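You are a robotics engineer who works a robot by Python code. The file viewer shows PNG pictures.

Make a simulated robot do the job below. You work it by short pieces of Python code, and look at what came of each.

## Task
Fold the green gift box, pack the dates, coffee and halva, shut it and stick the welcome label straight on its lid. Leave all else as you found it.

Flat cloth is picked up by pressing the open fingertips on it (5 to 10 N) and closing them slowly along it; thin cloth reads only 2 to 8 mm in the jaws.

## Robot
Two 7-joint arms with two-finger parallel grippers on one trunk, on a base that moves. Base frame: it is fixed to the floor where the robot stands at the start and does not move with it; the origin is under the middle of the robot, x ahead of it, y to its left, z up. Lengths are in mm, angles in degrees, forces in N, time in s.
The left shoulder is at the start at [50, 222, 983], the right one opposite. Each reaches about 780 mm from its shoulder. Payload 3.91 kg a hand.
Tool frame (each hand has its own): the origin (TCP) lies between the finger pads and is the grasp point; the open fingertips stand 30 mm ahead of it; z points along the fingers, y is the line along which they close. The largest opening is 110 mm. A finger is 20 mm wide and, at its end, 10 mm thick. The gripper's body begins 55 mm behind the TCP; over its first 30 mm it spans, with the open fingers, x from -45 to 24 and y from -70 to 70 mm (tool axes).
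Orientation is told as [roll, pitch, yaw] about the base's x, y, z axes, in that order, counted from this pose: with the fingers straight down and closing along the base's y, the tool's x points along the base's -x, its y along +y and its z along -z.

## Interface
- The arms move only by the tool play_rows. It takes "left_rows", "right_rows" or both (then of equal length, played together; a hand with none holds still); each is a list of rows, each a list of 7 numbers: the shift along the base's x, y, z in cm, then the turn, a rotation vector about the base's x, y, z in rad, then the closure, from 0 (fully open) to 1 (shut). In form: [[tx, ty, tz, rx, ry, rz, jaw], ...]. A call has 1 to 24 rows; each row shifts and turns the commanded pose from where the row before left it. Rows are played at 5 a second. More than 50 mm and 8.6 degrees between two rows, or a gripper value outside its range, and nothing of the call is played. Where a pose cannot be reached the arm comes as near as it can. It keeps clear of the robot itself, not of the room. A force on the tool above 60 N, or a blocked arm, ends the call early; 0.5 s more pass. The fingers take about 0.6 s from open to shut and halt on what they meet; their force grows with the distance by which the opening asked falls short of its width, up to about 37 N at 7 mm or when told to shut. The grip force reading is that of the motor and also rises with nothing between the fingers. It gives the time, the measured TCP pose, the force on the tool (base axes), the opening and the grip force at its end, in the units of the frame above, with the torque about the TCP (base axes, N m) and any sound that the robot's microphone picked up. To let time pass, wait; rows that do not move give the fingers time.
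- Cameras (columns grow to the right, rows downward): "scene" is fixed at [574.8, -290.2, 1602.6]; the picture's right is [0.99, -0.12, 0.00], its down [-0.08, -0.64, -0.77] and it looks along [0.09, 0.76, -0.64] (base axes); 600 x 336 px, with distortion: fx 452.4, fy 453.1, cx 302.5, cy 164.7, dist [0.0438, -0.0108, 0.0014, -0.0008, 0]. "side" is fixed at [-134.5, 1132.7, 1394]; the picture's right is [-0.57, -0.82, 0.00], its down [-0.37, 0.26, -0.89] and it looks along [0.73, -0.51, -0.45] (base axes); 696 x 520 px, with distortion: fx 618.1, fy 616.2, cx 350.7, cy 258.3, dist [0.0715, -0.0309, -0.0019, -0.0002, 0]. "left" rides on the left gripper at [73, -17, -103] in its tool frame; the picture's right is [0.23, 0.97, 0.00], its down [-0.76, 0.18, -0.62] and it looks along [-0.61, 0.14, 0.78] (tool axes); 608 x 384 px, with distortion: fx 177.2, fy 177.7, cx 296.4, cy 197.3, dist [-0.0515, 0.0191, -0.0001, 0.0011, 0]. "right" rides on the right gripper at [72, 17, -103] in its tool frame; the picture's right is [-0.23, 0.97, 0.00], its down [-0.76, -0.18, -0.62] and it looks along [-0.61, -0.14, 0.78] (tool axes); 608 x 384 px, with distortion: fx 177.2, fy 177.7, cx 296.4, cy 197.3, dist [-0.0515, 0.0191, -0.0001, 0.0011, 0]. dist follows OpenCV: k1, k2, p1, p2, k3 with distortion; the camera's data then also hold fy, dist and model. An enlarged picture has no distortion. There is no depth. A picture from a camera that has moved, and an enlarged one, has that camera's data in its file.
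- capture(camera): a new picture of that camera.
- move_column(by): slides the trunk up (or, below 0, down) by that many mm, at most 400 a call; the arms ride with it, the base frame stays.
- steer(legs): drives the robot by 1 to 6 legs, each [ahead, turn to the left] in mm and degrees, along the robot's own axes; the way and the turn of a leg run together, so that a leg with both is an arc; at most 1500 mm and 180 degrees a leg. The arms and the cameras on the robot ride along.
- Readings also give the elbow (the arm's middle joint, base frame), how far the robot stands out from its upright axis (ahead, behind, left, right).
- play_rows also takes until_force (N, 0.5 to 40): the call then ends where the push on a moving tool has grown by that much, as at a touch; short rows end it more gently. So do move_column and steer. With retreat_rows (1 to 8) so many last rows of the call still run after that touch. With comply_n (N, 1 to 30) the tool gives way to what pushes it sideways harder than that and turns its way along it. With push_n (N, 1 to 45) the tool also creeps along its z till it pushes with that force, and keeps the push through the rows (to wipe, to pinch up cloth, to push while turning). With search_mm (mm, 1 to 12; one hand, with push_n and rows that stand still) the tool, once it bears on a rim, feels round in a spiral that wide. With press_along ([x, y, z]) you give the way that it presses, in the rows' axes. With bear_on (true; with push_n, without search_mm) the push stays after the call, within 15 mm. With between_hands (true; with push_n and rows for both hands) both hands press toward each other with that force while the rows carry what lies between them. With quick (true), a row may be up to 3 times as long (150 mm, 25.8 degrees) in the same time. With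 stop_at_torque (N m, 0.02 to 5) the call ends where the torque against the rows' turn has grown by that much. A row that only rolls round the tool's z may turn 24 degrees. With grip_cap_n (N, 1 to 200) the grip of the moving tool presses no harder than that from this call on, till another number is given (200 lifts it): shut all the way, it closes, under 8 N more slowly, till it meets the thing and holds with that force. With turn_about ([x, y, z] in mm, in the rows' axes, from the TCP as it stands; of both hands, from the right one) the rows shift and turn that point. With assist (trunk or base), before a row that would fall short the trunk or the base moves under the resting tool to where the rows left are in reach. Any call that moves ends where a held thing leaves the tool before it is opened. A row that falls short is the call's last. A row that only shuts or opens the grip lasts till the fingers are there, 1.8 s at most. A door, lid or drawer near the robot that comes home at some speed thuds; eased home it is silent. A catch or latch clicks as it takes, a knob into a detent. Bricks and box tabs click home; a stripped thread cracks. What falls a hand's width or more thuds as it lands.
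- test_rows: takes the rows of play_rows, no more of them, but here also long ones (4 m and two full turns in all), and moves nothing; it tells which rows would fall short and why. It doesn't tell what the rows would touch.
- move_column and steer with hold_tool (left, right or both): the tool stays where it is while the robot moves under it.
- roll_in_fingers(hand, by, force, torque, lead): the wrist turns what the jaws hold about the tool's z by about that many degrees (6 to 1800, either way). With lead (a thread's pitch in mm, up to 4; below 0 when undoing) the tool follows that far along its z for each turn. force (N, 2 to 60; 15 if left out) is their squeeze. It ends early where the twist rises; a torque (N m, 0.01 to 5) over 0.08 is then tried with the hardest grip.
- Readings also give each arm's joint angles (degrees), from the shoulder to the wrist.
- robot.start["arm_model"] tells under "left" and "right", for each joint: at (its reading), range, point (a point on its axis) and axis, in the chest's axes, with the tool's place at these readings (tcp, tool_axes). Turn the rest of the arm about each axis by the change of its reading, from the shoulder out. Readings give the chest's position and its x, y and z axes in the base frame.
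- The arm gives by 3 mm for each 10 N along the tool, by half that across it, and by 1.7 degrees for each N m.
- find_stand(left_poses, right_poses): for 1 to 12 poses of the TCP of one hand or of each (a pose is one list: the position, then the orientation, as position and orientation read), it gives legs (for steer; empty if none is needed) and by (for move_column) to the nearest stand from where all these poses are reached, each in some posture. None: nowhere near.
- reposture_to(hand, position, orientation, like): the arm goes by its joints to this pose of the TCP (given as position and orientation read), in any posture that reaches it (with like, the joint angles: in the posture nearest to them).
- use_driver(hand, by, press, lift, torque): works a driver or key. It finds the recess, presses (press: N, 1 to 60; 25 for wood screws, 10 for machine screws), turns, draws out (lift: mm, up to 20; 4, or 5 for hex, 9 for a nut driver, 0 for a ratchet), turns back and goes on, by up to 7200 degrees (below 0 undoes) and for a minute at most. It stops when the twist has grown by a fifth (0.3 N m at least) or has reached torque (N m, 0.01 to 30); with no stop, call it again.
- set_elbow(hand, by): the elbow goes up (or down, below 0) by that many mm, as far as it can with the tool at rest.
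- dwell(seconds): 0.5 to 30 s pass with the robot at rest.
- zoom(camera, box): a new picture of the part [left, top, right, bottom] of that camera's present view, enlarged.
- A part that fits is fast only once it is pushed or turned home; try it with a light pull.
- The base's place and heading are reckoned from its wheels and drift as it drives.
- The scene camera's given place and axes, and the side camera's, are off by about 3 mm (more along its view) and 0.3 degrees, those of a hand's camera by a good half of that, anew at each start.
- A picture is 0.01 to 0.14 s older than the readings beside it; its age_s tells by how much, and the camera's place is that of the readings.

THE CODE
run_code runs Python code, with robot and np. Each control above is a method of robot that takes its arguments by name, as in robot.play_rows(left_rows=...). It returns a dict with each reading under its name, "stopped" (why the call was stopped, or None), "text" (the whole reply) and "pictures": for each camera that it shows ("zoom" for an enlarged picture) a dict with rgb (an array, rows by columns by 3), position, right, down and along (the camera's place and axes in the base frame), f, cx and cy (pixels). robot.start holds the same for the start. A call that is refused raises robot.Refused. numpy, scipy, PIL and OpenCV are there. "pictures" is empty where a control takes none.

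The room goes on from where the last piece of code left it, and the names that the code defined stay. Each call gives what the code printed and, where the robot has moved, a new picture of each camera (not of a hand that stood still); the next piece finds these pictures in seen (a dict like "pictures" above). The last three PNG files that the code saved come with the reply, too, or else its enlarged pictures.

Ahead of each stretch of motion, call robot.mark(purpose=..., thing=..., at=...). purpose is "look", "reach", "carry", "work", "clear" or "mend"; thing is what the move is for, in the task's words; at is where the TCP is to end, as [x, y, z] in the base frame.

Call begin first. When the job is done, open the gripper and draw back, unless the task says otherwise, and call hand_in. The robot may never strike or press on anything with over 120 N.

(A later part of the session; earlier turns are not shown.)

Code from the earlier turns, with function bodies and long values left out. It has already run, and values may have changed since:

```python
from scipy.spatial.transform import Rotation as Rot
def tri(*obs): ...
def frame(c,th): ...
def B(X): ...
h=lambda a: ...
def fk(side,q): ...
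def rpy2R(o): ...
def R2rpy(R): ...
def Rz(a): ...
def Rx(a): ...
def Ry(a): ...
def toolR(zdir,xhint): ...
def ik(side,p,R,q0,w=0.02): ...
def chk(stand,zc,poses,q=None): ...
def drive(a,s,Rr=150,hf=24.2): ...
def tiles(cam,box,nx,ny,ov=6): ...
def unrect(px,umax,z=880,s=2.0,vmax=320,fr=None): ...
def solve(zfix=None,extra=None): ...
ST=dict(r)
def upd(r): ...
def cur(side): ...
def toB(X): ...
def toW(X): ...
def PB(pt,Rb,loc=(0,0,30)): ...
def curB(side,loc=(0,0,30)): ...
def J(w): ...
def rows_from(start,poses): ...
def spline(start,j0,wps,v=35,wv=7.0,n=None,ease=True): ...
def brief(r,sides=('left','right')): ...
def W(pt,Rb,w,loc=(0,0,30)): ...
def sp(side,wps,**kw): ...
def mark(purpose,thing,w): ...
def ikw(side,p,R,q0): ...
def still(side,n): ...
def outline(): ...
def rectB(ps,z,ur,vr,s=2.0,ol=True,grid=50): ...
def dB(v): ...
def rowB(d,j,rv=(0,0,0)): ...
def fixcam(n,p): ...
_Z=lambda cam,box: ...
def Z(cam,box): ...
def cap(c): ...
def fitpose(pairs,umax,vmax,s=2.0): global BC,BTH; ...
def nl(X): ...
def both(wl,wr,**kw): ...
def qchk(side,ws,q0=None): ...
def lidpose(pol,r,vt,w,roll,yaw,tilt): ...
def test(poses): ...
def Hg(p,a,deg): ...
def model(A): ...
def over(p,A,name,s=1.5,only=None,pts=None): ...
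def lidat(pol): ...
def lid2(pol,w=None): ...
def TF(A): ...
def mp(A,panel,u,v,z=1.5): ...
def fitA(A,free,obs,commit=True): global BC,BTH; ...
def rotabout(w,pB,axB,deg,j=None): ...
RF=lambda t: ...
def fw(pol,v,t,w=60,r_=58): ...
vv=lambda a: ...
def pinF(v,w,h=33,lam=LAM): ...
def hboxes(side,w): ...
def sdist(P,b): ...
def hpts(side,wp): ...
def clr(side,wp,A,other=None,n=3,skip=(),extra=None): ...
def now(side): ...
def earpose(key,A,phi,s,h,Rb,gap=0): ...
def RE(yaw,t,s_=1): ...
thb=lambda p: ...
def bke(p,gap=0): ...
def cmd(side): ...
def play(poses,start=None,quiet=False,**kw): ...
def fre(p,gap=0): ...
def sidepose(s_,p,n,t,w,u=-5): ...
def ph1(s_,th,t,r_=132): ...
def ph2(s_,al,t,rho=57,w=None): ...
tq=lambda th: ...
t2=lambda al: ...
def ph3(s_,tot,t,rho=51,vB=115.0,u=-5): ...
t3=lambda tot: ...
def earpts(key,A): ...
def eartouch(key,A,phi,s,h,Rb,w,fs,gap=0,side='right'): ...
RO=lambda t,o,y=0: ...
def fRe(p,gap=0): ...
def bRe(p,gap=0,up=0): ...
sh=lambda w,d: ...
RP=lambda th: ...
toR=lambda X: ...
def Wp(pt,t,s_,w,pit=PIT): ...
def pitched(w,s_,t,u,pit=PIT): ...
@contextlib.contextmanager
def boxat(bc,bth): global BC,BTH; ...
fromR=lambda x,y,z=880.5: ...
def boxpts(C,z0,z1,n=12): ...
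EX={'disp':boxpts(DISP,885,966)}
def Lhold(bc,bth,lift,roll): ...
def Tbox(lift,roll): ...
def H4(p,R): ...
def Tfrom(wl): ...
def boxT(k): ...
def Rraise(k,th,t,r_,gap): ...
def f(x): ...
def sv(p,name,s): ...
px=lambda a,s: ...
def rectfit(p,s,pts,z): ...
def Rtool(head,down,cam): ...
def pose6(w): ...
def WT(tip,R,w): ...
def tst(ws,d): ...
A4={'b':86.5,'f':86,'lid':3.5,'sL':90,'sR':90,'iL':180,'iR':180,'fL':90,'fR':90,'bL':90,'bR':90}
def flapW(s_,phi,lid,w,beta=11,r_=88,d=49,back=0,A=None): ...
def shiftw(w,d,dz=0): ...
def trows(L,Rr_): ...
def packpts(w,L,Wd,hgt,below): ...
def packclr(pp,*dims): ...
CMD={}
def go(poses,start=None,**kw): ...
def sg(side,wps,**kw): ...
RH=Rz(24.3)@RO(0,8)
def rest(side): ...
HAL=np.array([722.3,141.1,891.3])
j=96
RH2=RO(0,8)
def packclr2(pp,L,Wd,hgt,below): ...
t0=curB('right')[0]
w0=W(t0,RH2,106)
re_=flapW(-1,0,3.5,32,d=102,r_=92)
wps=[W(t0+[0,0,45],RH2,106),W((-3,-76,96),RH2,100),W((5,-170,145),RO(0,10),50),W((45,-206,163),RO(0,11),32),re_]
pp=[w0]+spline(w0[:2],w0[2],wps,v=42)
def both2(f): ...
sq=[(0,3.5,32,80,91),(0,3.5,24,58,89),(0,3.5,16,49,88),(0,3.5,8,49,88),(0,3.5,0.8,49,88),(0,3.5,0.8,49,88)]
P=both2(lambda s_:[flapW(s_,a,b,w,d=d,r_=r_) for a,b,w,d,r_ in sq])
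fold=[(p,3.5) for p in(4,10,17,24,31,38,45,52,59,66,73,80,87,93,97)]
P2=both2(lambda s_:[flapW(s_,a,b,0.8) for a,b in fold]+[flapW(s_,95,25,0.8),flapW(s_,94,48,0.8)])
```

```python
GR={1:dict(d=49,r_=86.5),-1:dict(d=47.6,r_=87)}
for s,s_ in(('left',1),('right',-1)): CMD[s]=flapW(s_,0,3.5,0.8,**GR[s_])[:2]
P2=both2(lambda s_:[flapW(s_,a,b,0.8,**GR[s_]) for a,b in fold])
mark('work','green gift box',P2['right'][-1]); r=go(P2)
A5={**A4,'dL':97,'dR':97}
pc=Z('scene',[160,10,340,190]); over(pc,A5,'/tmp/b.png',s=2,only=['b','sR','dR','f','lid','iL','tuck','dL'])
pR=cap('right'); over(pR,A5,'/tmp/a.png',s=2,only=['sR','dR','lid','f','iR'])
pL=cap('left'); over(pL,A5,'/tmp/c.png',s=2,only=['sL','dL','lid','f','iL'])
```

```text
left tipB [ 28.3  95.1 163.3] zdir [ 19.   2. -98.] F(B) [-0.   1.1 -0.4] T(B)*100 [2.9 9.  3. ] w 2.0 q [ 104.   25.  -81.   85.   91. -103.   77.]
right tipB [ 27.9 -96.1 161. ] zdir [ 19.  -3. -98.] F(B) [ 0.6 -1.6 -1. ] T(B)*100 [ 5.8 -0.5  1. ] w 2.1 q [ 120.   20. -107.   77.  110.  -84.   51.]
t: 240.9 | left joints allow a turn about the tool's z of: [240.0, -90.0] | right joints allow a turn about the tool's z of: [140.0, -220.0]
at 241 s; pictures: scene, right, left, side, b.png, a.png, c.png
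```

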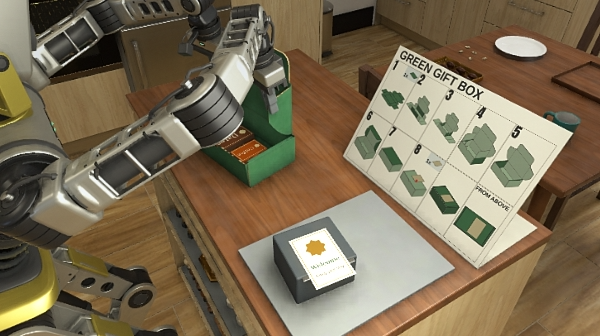

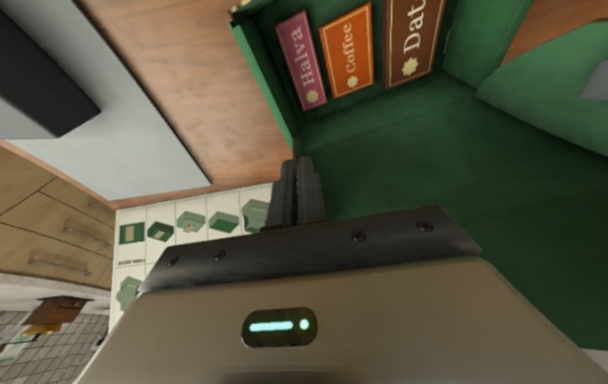

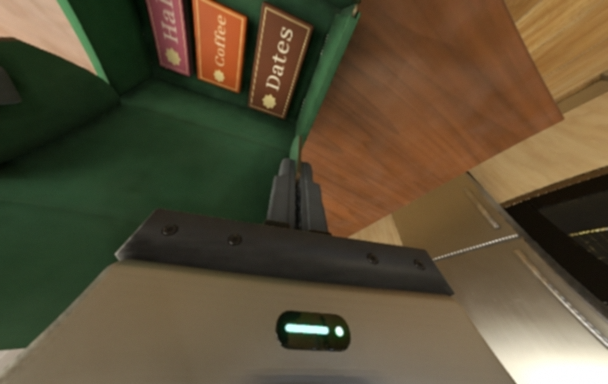

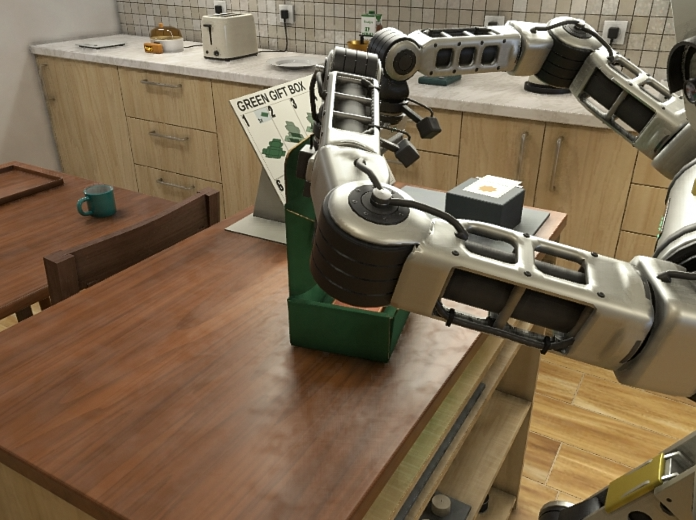

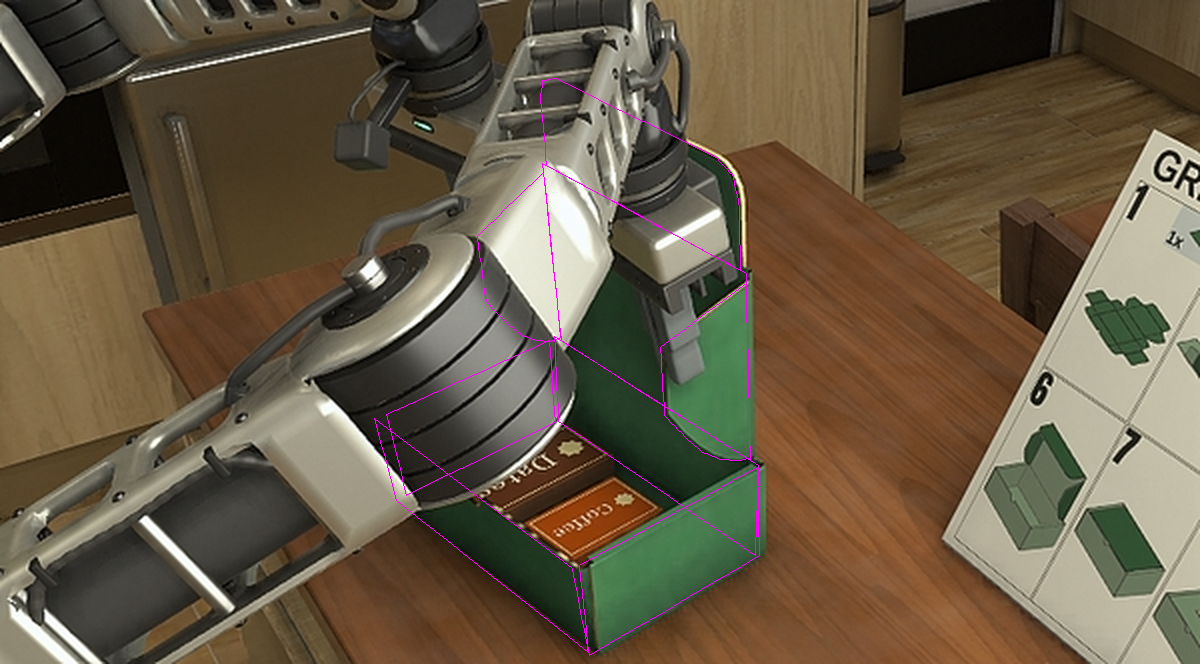

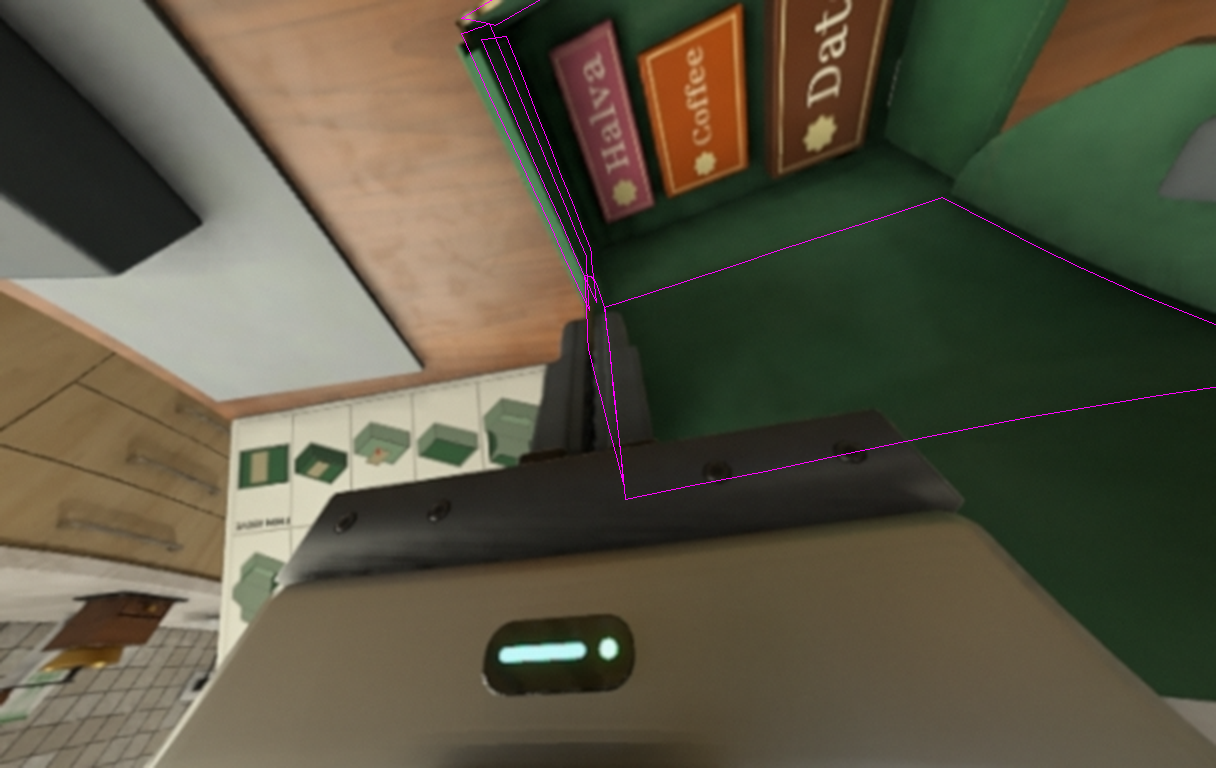

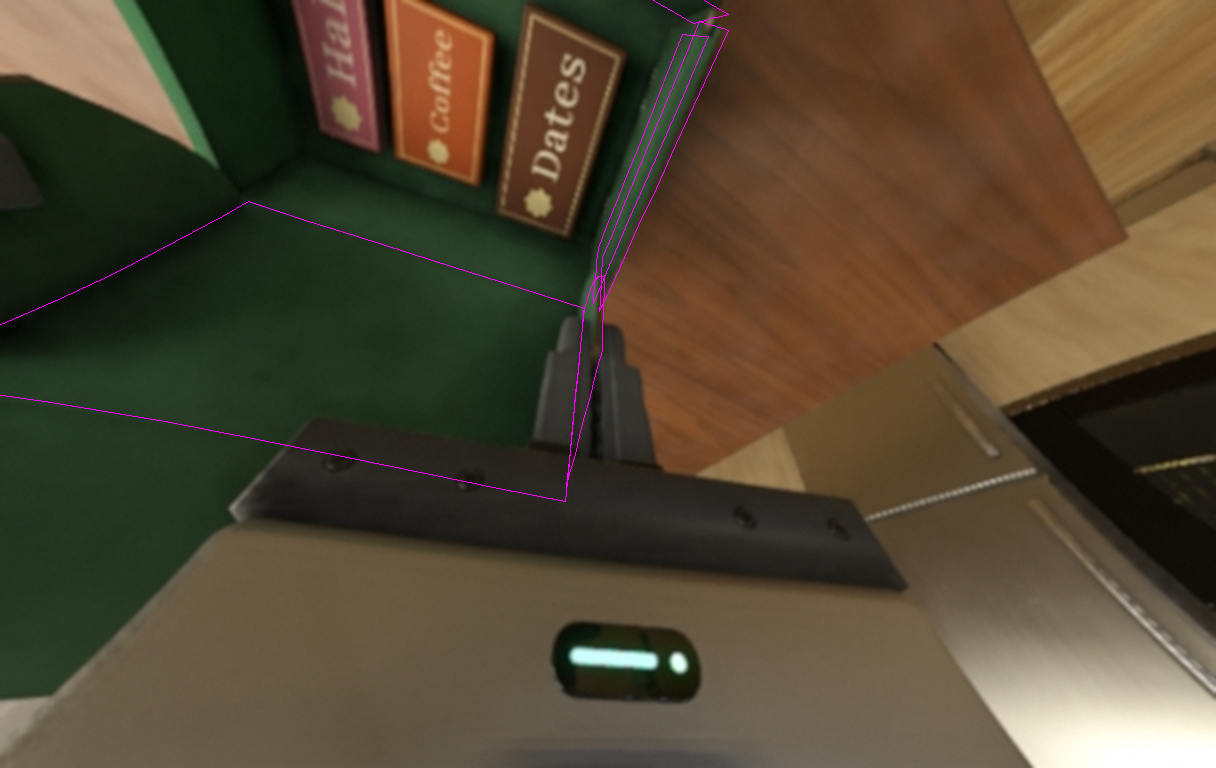

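```python
BC=toW([2,0,0]); GR[1]['d']+=2; GR[-1]['d']+=2
sw=[(97,6),(97,10.5),(97,16),(96.5,22),(96,28),(95.5,34),(95,40),(94.5,45),(94,48)]
P3=both2(lambda s_:[flapW(s_,a,b,0.8,**GR[s_]) for a,b in sw])
print(toB(CMD['left'][0]),toB(flapW(1,97,3.5,0.8,**GR[1])[0]))
if test(P3):
    mark('work','green gift box',P3['right'][-1]); r=go(P3)
    A5={**A4,'dL':94,'dR':94,'lid':48}
    pc=Z('scene',[160,40,330,195]); over(pc,A5,'/tmp/b.png',s=2,only=['b','sR','dR','f','lid','iL','tuck','dL'])
    ps=Z('side',[260,190,440,380]); over(ps,A5,'/tmp/a.png',s=1.6,only=['sL','dL','lid','tuck','b'])
    pR=cap('right'); over(pR,A5,'/tmp/c.png',s=2,only=['sR','dR','lid','f','iR'])
```

```text
[ 19.8  95.6 190.3] [ 19.9  95.4 190.3]
TEST: every row is in reach
left tipB [-19.7  97.2 103.8] zdir [ 82.   2. -57.] F(B) [-1.1  1.8  4.9] T(B)*100 [ 2.6 10.4  5. ] w 2.0 q [ 102.   28. -100.  132.   43. -102.  116.]
right tipB [-20.2 -97.9 102.5] zdir [ 83.  -2. -56.] F(B) [ 0.3 -2.5  0.3] T(B)*100 [  6.8 -38.3  -3. ] w 2.1 q [ 119.   37. -120.  132.   38.  -68.  108.]
t: 243.1 | left joints allow a turn about the tool's z of: [330.0, -70.0] | right joints allow a turn about the tool's z of: [160.0, -310.0]
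at 243 s; pictures: scene, right, left, side, b.png, a.png, c.png
```

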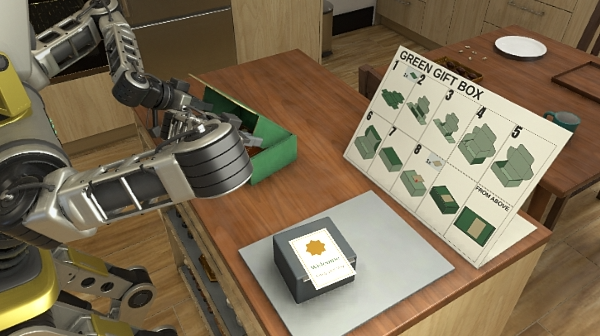

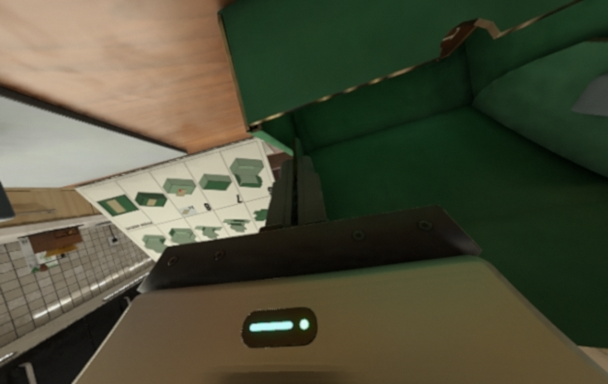

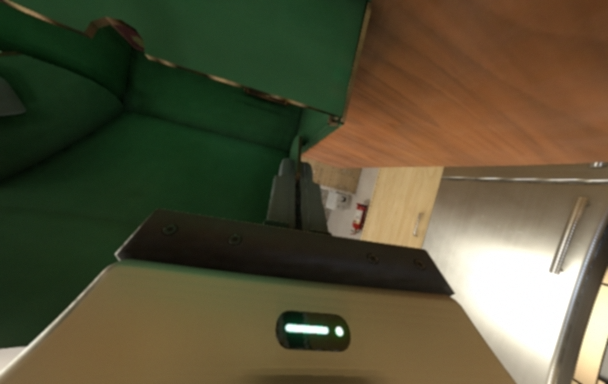

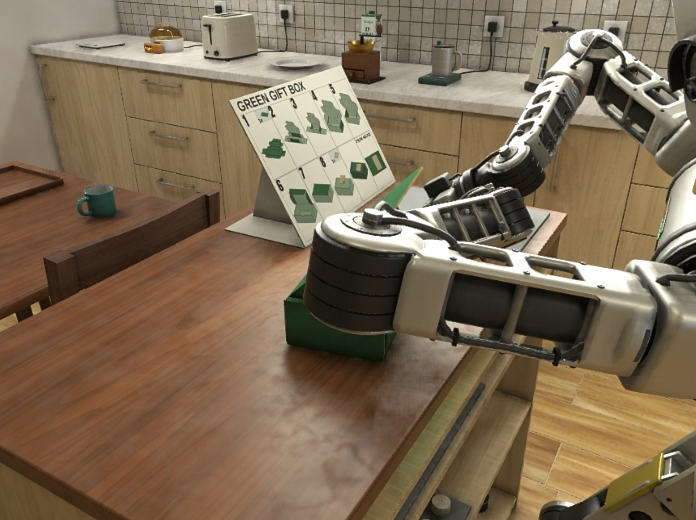

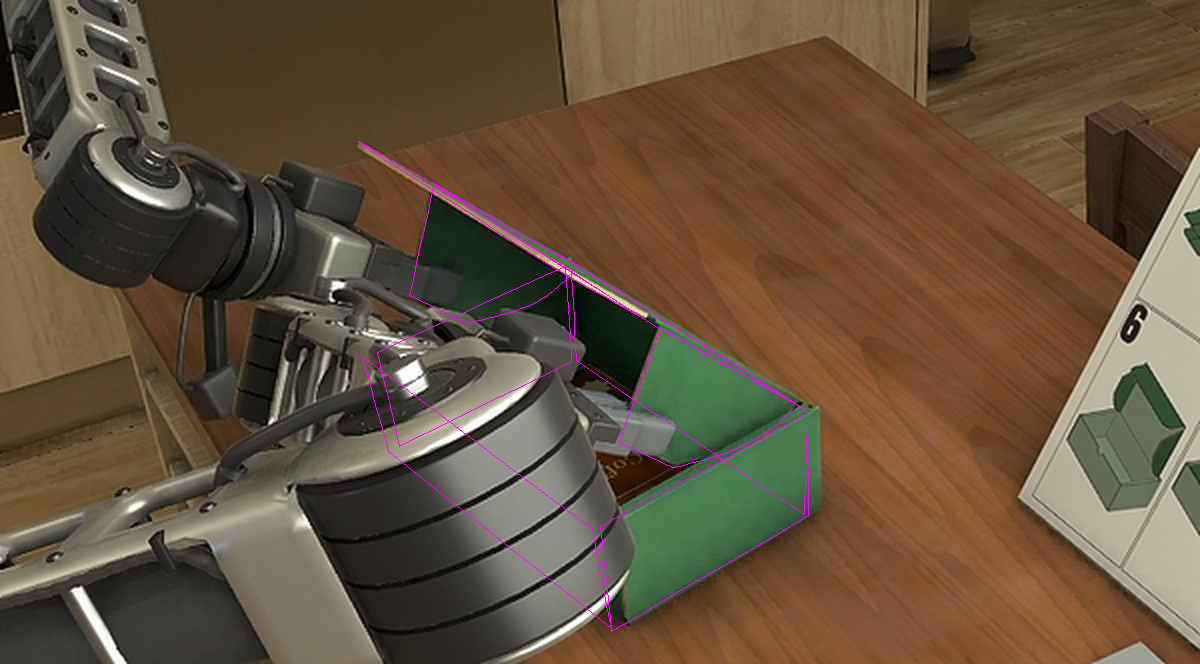

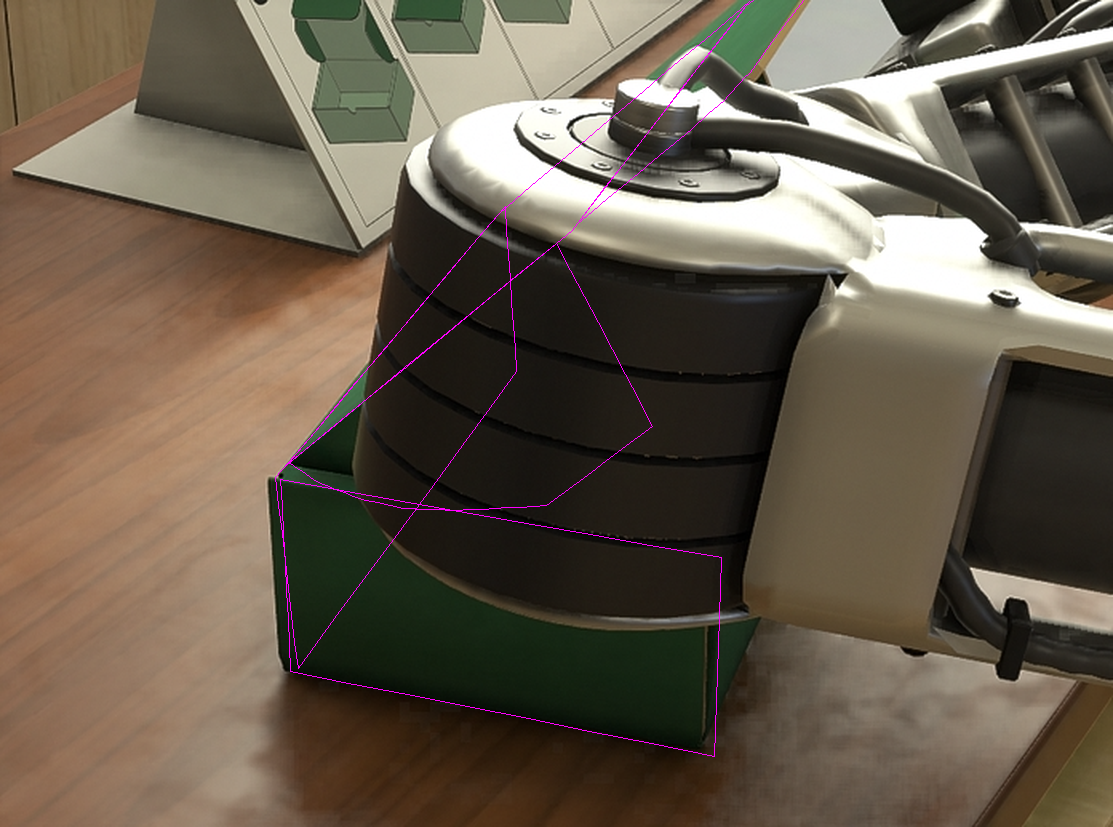

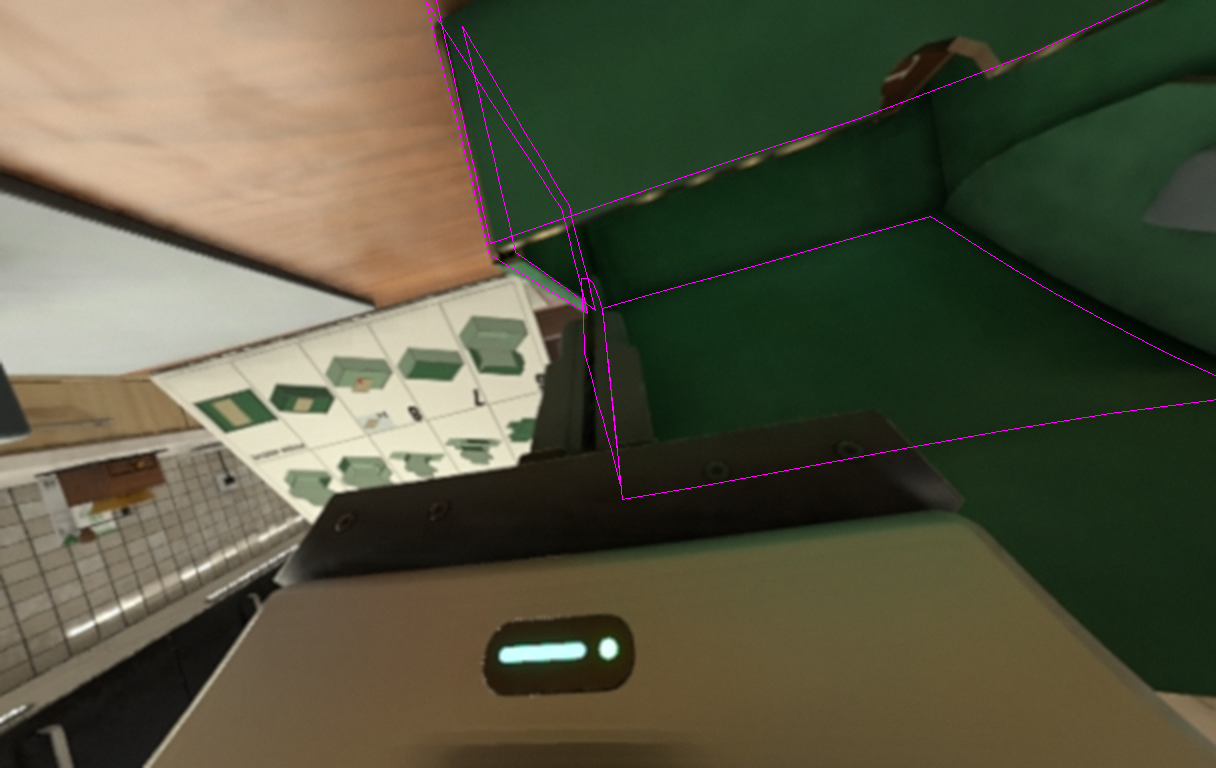

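```python
obs=[(pc,2,(820,407),'sR',(73.2,-187,0)),(pc,2,(820,509),'sR',(73.2,-112.8,0)),(pc,2,(627,621),'sR',(-73.2,-112.8,0)),(pc,2,(655,320),'lid',(284,-102.3,1.5)),(pc,2,(431,194),'dL',(277,102.3,1.5)),(pc,2,(803,403),'lid',(144.7,-102.3,0)),
(ps,1.6,(269,479),'sL',(73.2,187,0)),(ps,1.6,(282,668),'sL',(73.2,112.8,0)),(ps,1.6,(706,742),'sL',(-73.2,112.8,0)),(ps,1.6,(288,462),'lid',(144.7,102.3,0)),(pR,2,(497,252),'f',(-144.7,-110.3,1.5))]
A5=fitA({**A5,'T':Tbox(1.5,0)},['du','dv','dth','b','lid','f'],obs)
for k in('du','dv','dth','T'): A5.pop(k,None)
over(pc,A5,'/tmp/b.png',s=2,only=['b','sR','dR','f','lid','iL','tuck','dL'])
print(curB('left')[0],curB('right')[0])
for s,s_ in(('left',1),('right',-1)):
    T=TF(A5)['dL' if s_>0 else 'dR']; print(s,(np.linalg.inv(T)@np.r_[curB(s)[0],1])[:3]-[144.7,s_*102.3,1.5])
```

```text
{'du': 5.8, 'dv': -1.1, 'dth': 1.3, 'b': 91.2, 'lid': 44.4, 'f': 84.4} res [0.7 0.4 3.  2.9 3.5 2.3 0.7 1.1 1.9 0.6 2. ]
BC [544.1 637.5 880.5] 37.31714337138111 n,l [189.5  60.7]
[-23.3  98.8 103.8] [-28.2 -96.2 102.5]
left [87.3 44.6  0.4]
right [ 89.9 -49.1   2.7]
at 243 s; pictures: b.png
```

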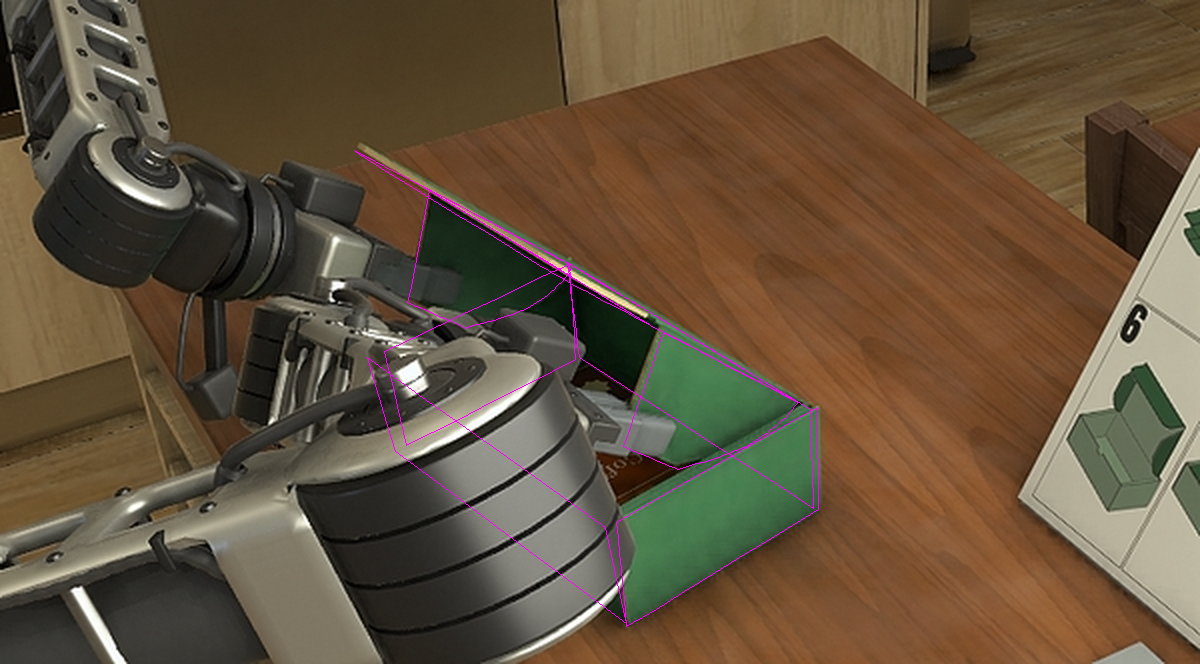

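```python
A5.update(lid=43.4,dR=90.5)
def tuckW(phi,lid,w,cam,t0=40,gam=18,vt=-82,back=0,A=None):
    T=TF({**(A or A5),'lid':lid,'tuck':phi})['tuck']; g=np.radians(gam)
    z=np.array([np.sin(g),np.cos(g),0]); x=cam*np.array([np.cos(g),-np.sin(g),0]); Rf=np.c_[x,np.cross(z,x),z]
    return W((T@np.r_[np.array([284+t0,vt,1.5])-z*back,1])[:3],T[:3,:3]@Rf,w)
def backoff(w,d,wd=None): return (w[0]-w[1][:,2]*d,w[1],w[2] if wd is None else J(wd))
def slerpW(a,b,k,tip,w):
    R=Rot.from_rotvec(Rot.from_matrix(b[1]@a[1].T).as_rotvec()*k).as_matrix()@a[1]; return WT(toW(tip),R,w)
r0=(*CMD['right'],J(20)); r1=backoff(r0,40)
for cam in(1,-1):
    pre=tuckW(0,43.4,30,cam,back=42); mid=slerpW(r1,pre,0.35,(-62,-165,135),28); mid2=slerpW(r1,pre,0.75,(-52,-160,180),30)
    pp=[r0]+spline(r0[:2],r0[2],[r1,mid,mid2,pre],v=36,wv=7.8)
    fo=[tuckW(p,l,0,cam) for p,l in((0,43.4),(30,43.4),(60,43.4),(85,46),(97,50))]
    print('cam',cam,len(pp),np.degrees(Rot.from_matrix(pre[1]@r1[1].T).magnitude()),sorted(clr('right',w,A5,other=now('left'),n=1,extra=EX)[0] for w in pp[2:])[:4])
    for (p,l),w in zip(((0,43.4),(30,43.4),(60,43.4),(85,46),(97,50)),fo): print('  ',p,clr('right',w,{**A5,'lid':l,'tuck':p},n=3,extra=EX,skip=('tuck',)))
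    qchk('right',pp[::5]+fo); print(trows(None,pp[::3]+fo))
```

```text
cam 1 23 136.6351055922533 [(15.1, 'dR', 'tip-'), (18.9, 'dR', 'tip+'), (21.1, 'dR', 'tip+'), (23.7, 'dR', 'tip+')]
   0 [(20.3, 'lid', 'fing+'), (26.9, 'dR', 'fing+'), (50.7, 'disp', 'wrist')]
   30 [(20.3, 'lid', 'fing+'), (23.7, 'dR', 'fing-'), (53.0, 'sR', 'body')]
   60 [(12.8, 'dR', 'fing-'), (20.3, 'lid', 'fing+'), (55.8, 'sR', 'body')]
   85 [(2.3, 'dR', 'fing-'), (20.3, 'lid', 'fing+'), (53.9, 'sR', 'fing-')]
   97 [(0.3, 'dR', 'tip-'), (18.5, 'lid', 'fing-'), (41.5, 'iR', 'tip-')]
[ 116.   38. -118.  132.   39.  -69.  105.] 0.0 elbowB [-294. -347.  327.]
[ 120.   59. -110.  133.   69.  -55.   82.] 0.0 elbowB [-382. -408.  306.]
[103.  65. -93. 104. 123. -61.  38.] 0.0 elbowB [-392. -421.  259.]
[ 85.  52. -76.  74. 151. -86.  34.] 0.0 elbowB [-331. -395.  216.]
[ 66.  39. -53.  61. 158. -97.  49.] 0.0 elbowB [-292. -351.  140.]
[ 55.  30. -38.  70. 153. -91.  60.] 0.0 elbowB [-288. -318.   90.]
[ 55.  27. -33.  68. 143. -99.  34.] 0.0 elbowB [-278. -305.   88.]
[  57.   27.  -33.   68.  135. -102.    6.] 0.0 elbowB [-276. -308.   95.]
[ 56.  30. -33.  72. 128. -99. -20.] 0.0 elbowB [-283. -316.   94.]
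[ 54.  32. -33.  76. 125. -95. -35.] 0.0 elbowB [-294. -324.   89.]
every row is in reach
cam -1 22 127.35596123479198 [(-12.9, 'disp', 'wrist'), (-11.6, 'disp', 'wrist'), (-11.5, 'label', 'wrist'), (-8.2, 'disp', 'wrist')]
   0 [(20.3, 'lid', 'fing+'), (26.9, 'dR', 'fing+'), (50.7, 'disp', 'wrist')]
   30 [(20.3, 'lid', 'fing+'), (23.7, 'dR', 'fing+'), (53.0, 'sR', 'body')]
   60 [(12.8, 'dR', 'fing+'), (20.3, 'lid', 'fing+'), (55.8, 'sR', 'body')]
   85 [(2.3, 'dR', 'fing+'), (20.3, 'lid', 'fing+'), (53.9, 'sR', 'fing+')]
   97 [(0.3, 'dR', 'tip+'), (18.5, 'lid', 'fing+'), (41.5, 'iR', 'tip+')]
[ 116.   38. -118.  132.   39.  -69.  105.] 0.0 elbowB [-294. -347.  327.]
[ 113.   66. -118.  144.   19.  -51.   89.] 0.7 elbowB [-404. -423.  272.]
[ 83.  82. -99. 123.  41.  13.  32.] 0.1 elbowB [-476. -436.  217.]
[  86.   66. -102.   93.   20.   60.   40.] 0.0 elbowB [-395. -423.  214.]
[ 84.  44. -98.  65.  14.  91.  35.] 0.0 elbowB [-297. -371.  203.]
[ 85.  41. -96.  70.  13.  87.  33.] 0.0 elbowB [-284. -360.  205.]
[ 84.  40. -92.  68.   2.  91.   8.] 0.0 elbowB [-280. -356.  202.]
[ 83.  40. -88.  68.  -8.  90. -18.] 0.0 elbowB [-281. -357.  201.]
[ 82.  43. -84.  72. -18.  85. -41.] 0.0 elbowB [-290. -365.  197.]
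[ 80.  45. -82.  76. -23.  80. -55.] 0.0 elbowB [-301. -372.  191.]
every row is in reach
at 243 s; pictures: scene, side
```

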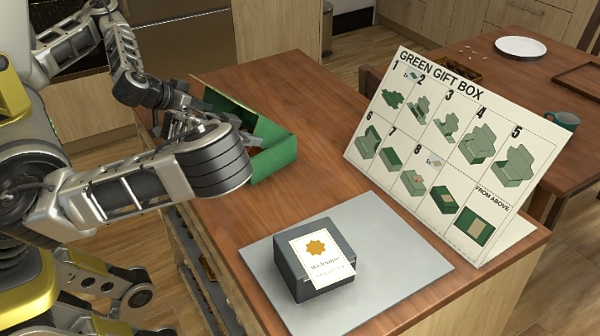

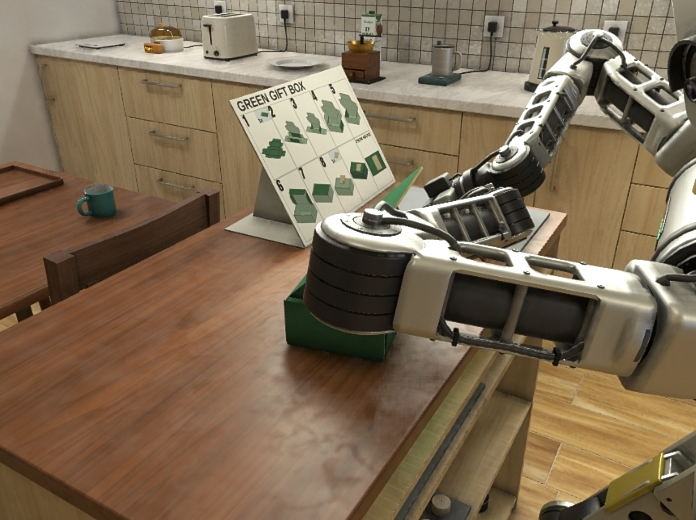

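```python
A5.update(dL=90.5,dR=94)
def tuckL(phi,lid,w,cam,t0=40,gam=18,vt=82,back=0,A=None):
    T=TF({**(A or A5),'lid':lid,'tuck':phi})['tuck']; g=np.radians(gam)
    z=np.array([np.sin(g),-np.cos(g),0]); x=cam*np.array([np.cos(g),np.sin(g),0]); Rf=np.c_[x,np.cross(z,x),z]
    return W((T@np.r_[np.array([284+t0,vt,1.5])-z*back,1])[:3],T[:3,:3]@Rf,w)
l0=(*CMD['left'],J(20)); l1=backoff(l0,40)
for cam in(1,-1):
    pre=tuckL(0,43.4,30,cam,back=42); mid=slerpW(l1,pre,0.3,(-58,165,140),28); mid2=slerpW(l1,pre,0.7,(-52,155,185),30)
    pp=[l0]+spline(l0[:2],l0[2],[l1,mid,mid2,pre],v=36,wv=7.8)
    fo=[tuckL(p,l,0,cam) for p,l in((0,43.4),(30,43.4),(60,43.4),(85,46),(97,50))]
    print('cam',cam,len(pp),np.degrees(Rot.from_matrix(pre[1]@l1[1].T).magnitude()),sorted(clr('left',w,A5,other=now('right'),n=1,extra=EX)[0] for w in pp[2:])[:4])
    for (p,l),w in zip(((0,43.4),(30,43.4),(60,43.4),(85,46),(97,50)),fo): print('  ',p,clr('left',w,{**A5,'lid':l,'tuck':p},n=3,extra=EX,skip=('tuck',)))
    qchk('left',pp[::5]+fo); print(trows(pp[::3]+fo,None))
```

```text
cam 1 23 136.08786975974598 [(13.4, 'dL', 'tip-'), (16.3, 'dL', 'tip-'), (19.6, 'dL', 'tip-'), (23.8, 'dL', 'tip-')]
   0 [(20.3, 'lid', 'fing+'), (26.9, 'dL', 'fing+'), (61.6, 'sL', 'body')]
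   30 [(20.3, 'lid', 'fing+'), (23.7, 'dL', 'fing+'), (53.0, 'sL', 'body')]
   60 [(12.8, 'dL', 'fing+'), (20.3, 'lid', 'fing+'), (55.8, 'sL', 'body')]
   85 [(2.3, 'dL', 'fing+'), (20.3, 'lid', 'fing+'), (53.9, 'sL', 'fing+')]
   97 [(0.3, 'dL', 'tip+'), (18.5, 'lid', 'fing+'), (41.5, 'iL', 'tip+')]
[ 106.   27. -105.  132.   45.  -99.  119.] 0.0 elbowB [-116.  366.  297.]
[110.  49. -94. 143.  62. -85. 114.] 0.0 elbowB [-163.  467.  299.]
[103.  75. -86. 130. 100. -56.  81.] 0.0 elbowB [-253.  558.  251.]
[ 83.  75. -74. 112. 145. -53.  53.] 0.0 elbowB [-251.  557.  222.]
[ 47.  61. -44. 102. 161. -59.  49.] 0.0 elbowB [-228.  524.  132.]
[ 38.  46. -33. 103. 152. -56.  58.] 0.0 elbowB [-216.  473.   70.]
[ 38.  42. -27. 101. 139. -66.  39.] 0.0 elbowB [-211.  456.   58.]
[ 38.  40. -24. 102. 128. -72.  18.] 0.0 elbowB [-207.  449.   55.]
[ 37.  40. -22. 105. 119. -73.  -3.] 0.0 elbowB [-211.  450.   52.]
[ 35.  40. -21. 108. 113. -71. -16.] 0.0 elbowB [-218.  453.   47.]
every row is in reach
cam -1 21 125.30560024066898 [(13.7, 'dL', 'tip-'), (17.8, 'dL', 'tip-'), (23.7, 'dL', 'tip-'), (24.8, 'tuck', 'tip+')]
   0 [(20.3, 'lid', 'fing+'), (26.9, 'dL', 'fing+'), (53.2, 'sL', 'cam')]
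   30 [(20.3, 'lid', 'fing+'), (23.7, 'dL', 'fing-'), (53.0, 'sL', 'body')]
   60 [(12.8, 'dL', 'fing-'), (20.3, 'lid', 'fing+'), (55.8, 'sL', 'body')]
   85 [(2.3, 'dL', 'fing-'), (20.3, 'lid', 'fing+'), (53.9, 'sL', 'fing-')]
   97 [(0.3, 'dL', 'tip-'), (18.5, 'lid', 'fing-'), (41.5, 'iL', 'tip-')]
[ 106.   27. -105.  132.   45.  -99.  119.] 0.0 elbowB [-116.  366.  297.]
[ 116.   35. -115.  144.   34.  -91.  115.] 43.2 elbowB [-142.  409.  333.]
[ 109.   86. -131.  144.  -45.  -27.  112.] 17.1 elbowB [-304.  581.  228.]
[ 123.   75. -147.  125. -120.  -41.  172.] 12.3 elbowB [-263.  562.  261.]
[ 116.   51. -147.  101. -131.  -72.  172.] 20.3 elbowB [-176.  484.  300.]
[ 119.   46. -147.  104. -126.  -69.  172.] 9.3 elbowB [-166.  463.  318.]
[ 117.   50. -139.  101. -144.  -63.  158.] 0.0 elbowB [-172.  477.  306.]
[ 117.   51. -136.  102. -155.  -58.  137.] 0.0 elbowB [-177.  483.  306.]
[ 120.   52. -138.  105. -160.  -50.  114.] 0.0 elbowB [-183.  487.  313.]
[ 122.   52. -141.  108. -160.  -43.   98.] 0.0 elbowB [-187.  490.  317.]
left hand would fall short: row 3, 4, 5, 6, 7, 8, 9, 10, 11, 12 (row 3: joint 4 at its end (1 is at the shoulder); short by 52.0 mm and 20.0 degrees; another posture of the arm reaches the last pose; with assist the robot looks for a place from which the rows are in reach)
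at 243 s; pictures: scene, side
```

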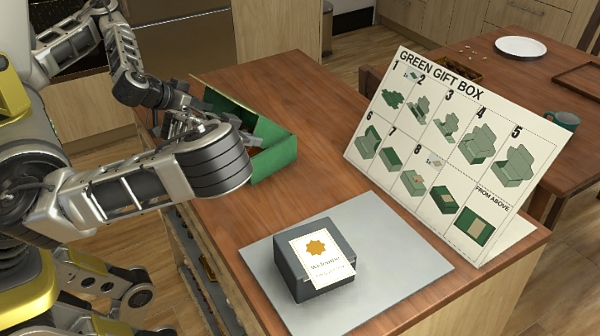

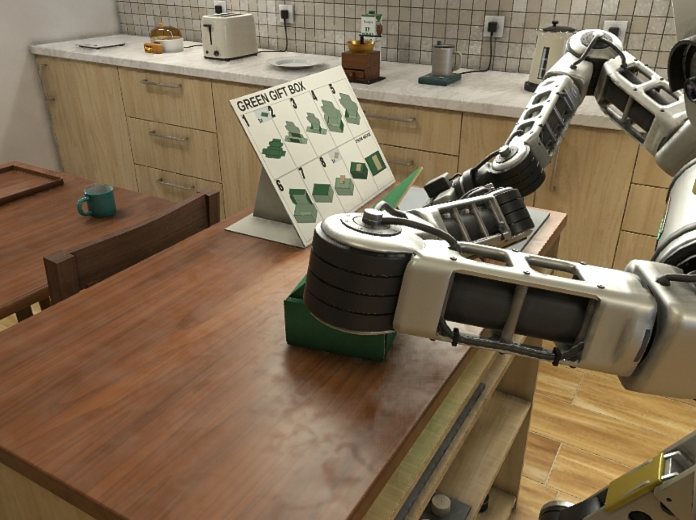

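```python
cam=1
pre=tuckL(0,43.4,30,cam,back=40); mid=slerpW(l1,pre,0.32,(-52,160,142),28); mid2=slerpW(l1,pre,0.7,(-48,150,187),30)
pp=[l0]+spline(l0[:2],l0[2],[l1,mid,mid2,pre],v=36,wv=7.8)
print(len(pp),sorted(clr('left',w,A5,other=now('right'),n=1,extra=EX)[0] for w in pp[2:])[:3])
if test({'left':pp}):
    mark('reach','green gift box',pre); r=go({'left':pp}); brief(r,('right',)); print(toR(ST['left_elbow']))
    pL=cap('left'); over(pL,A5,'/tmp/c.png',s=2,only=['sL','dL','lid','f','tuck'])
    ps=Z('side',[260,150,440,380]); over(ps,A5,'/tmp/a.png',s=1.6,only=['sL','dL','lid','tuck','b'])
```

```text
23 [(13.4, 'dL', 'tip-'), (15.3, 'dL', 'tip-'), (17.3, 'dL', 'tip-')]
TEST: every row is in reach
left tipB [-43.  119.  193.1] zdir [-22. -95.  22.] F(B) [ 0.1  0.4 -0.6] T(B)*100 [ 3.8 -1.6  0. ] w 29.1 q [ 42.  55. -41.  99. 165. -60.  48.]
t: 249.2 | left joints allow a turn about the tool's z of: [260.0, -120.0]
right tipB [-28.6 -96.4 102. ] zdir [ 82.  -3. -57.] F(B) [ 0.4 -0.2  0.6] T(B)*100 [ 2.7 16.8 12. ] w 2.1 q [ 119.   37. -120.  132.   40.  -68.  107.]
t: 249.2 | left joints allow a turn about the tool's z of: [260.0, -120.0]
[186.8 462.8 980.6]
at 249 s; pictures: scene, left, side, c.png, a.png
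```

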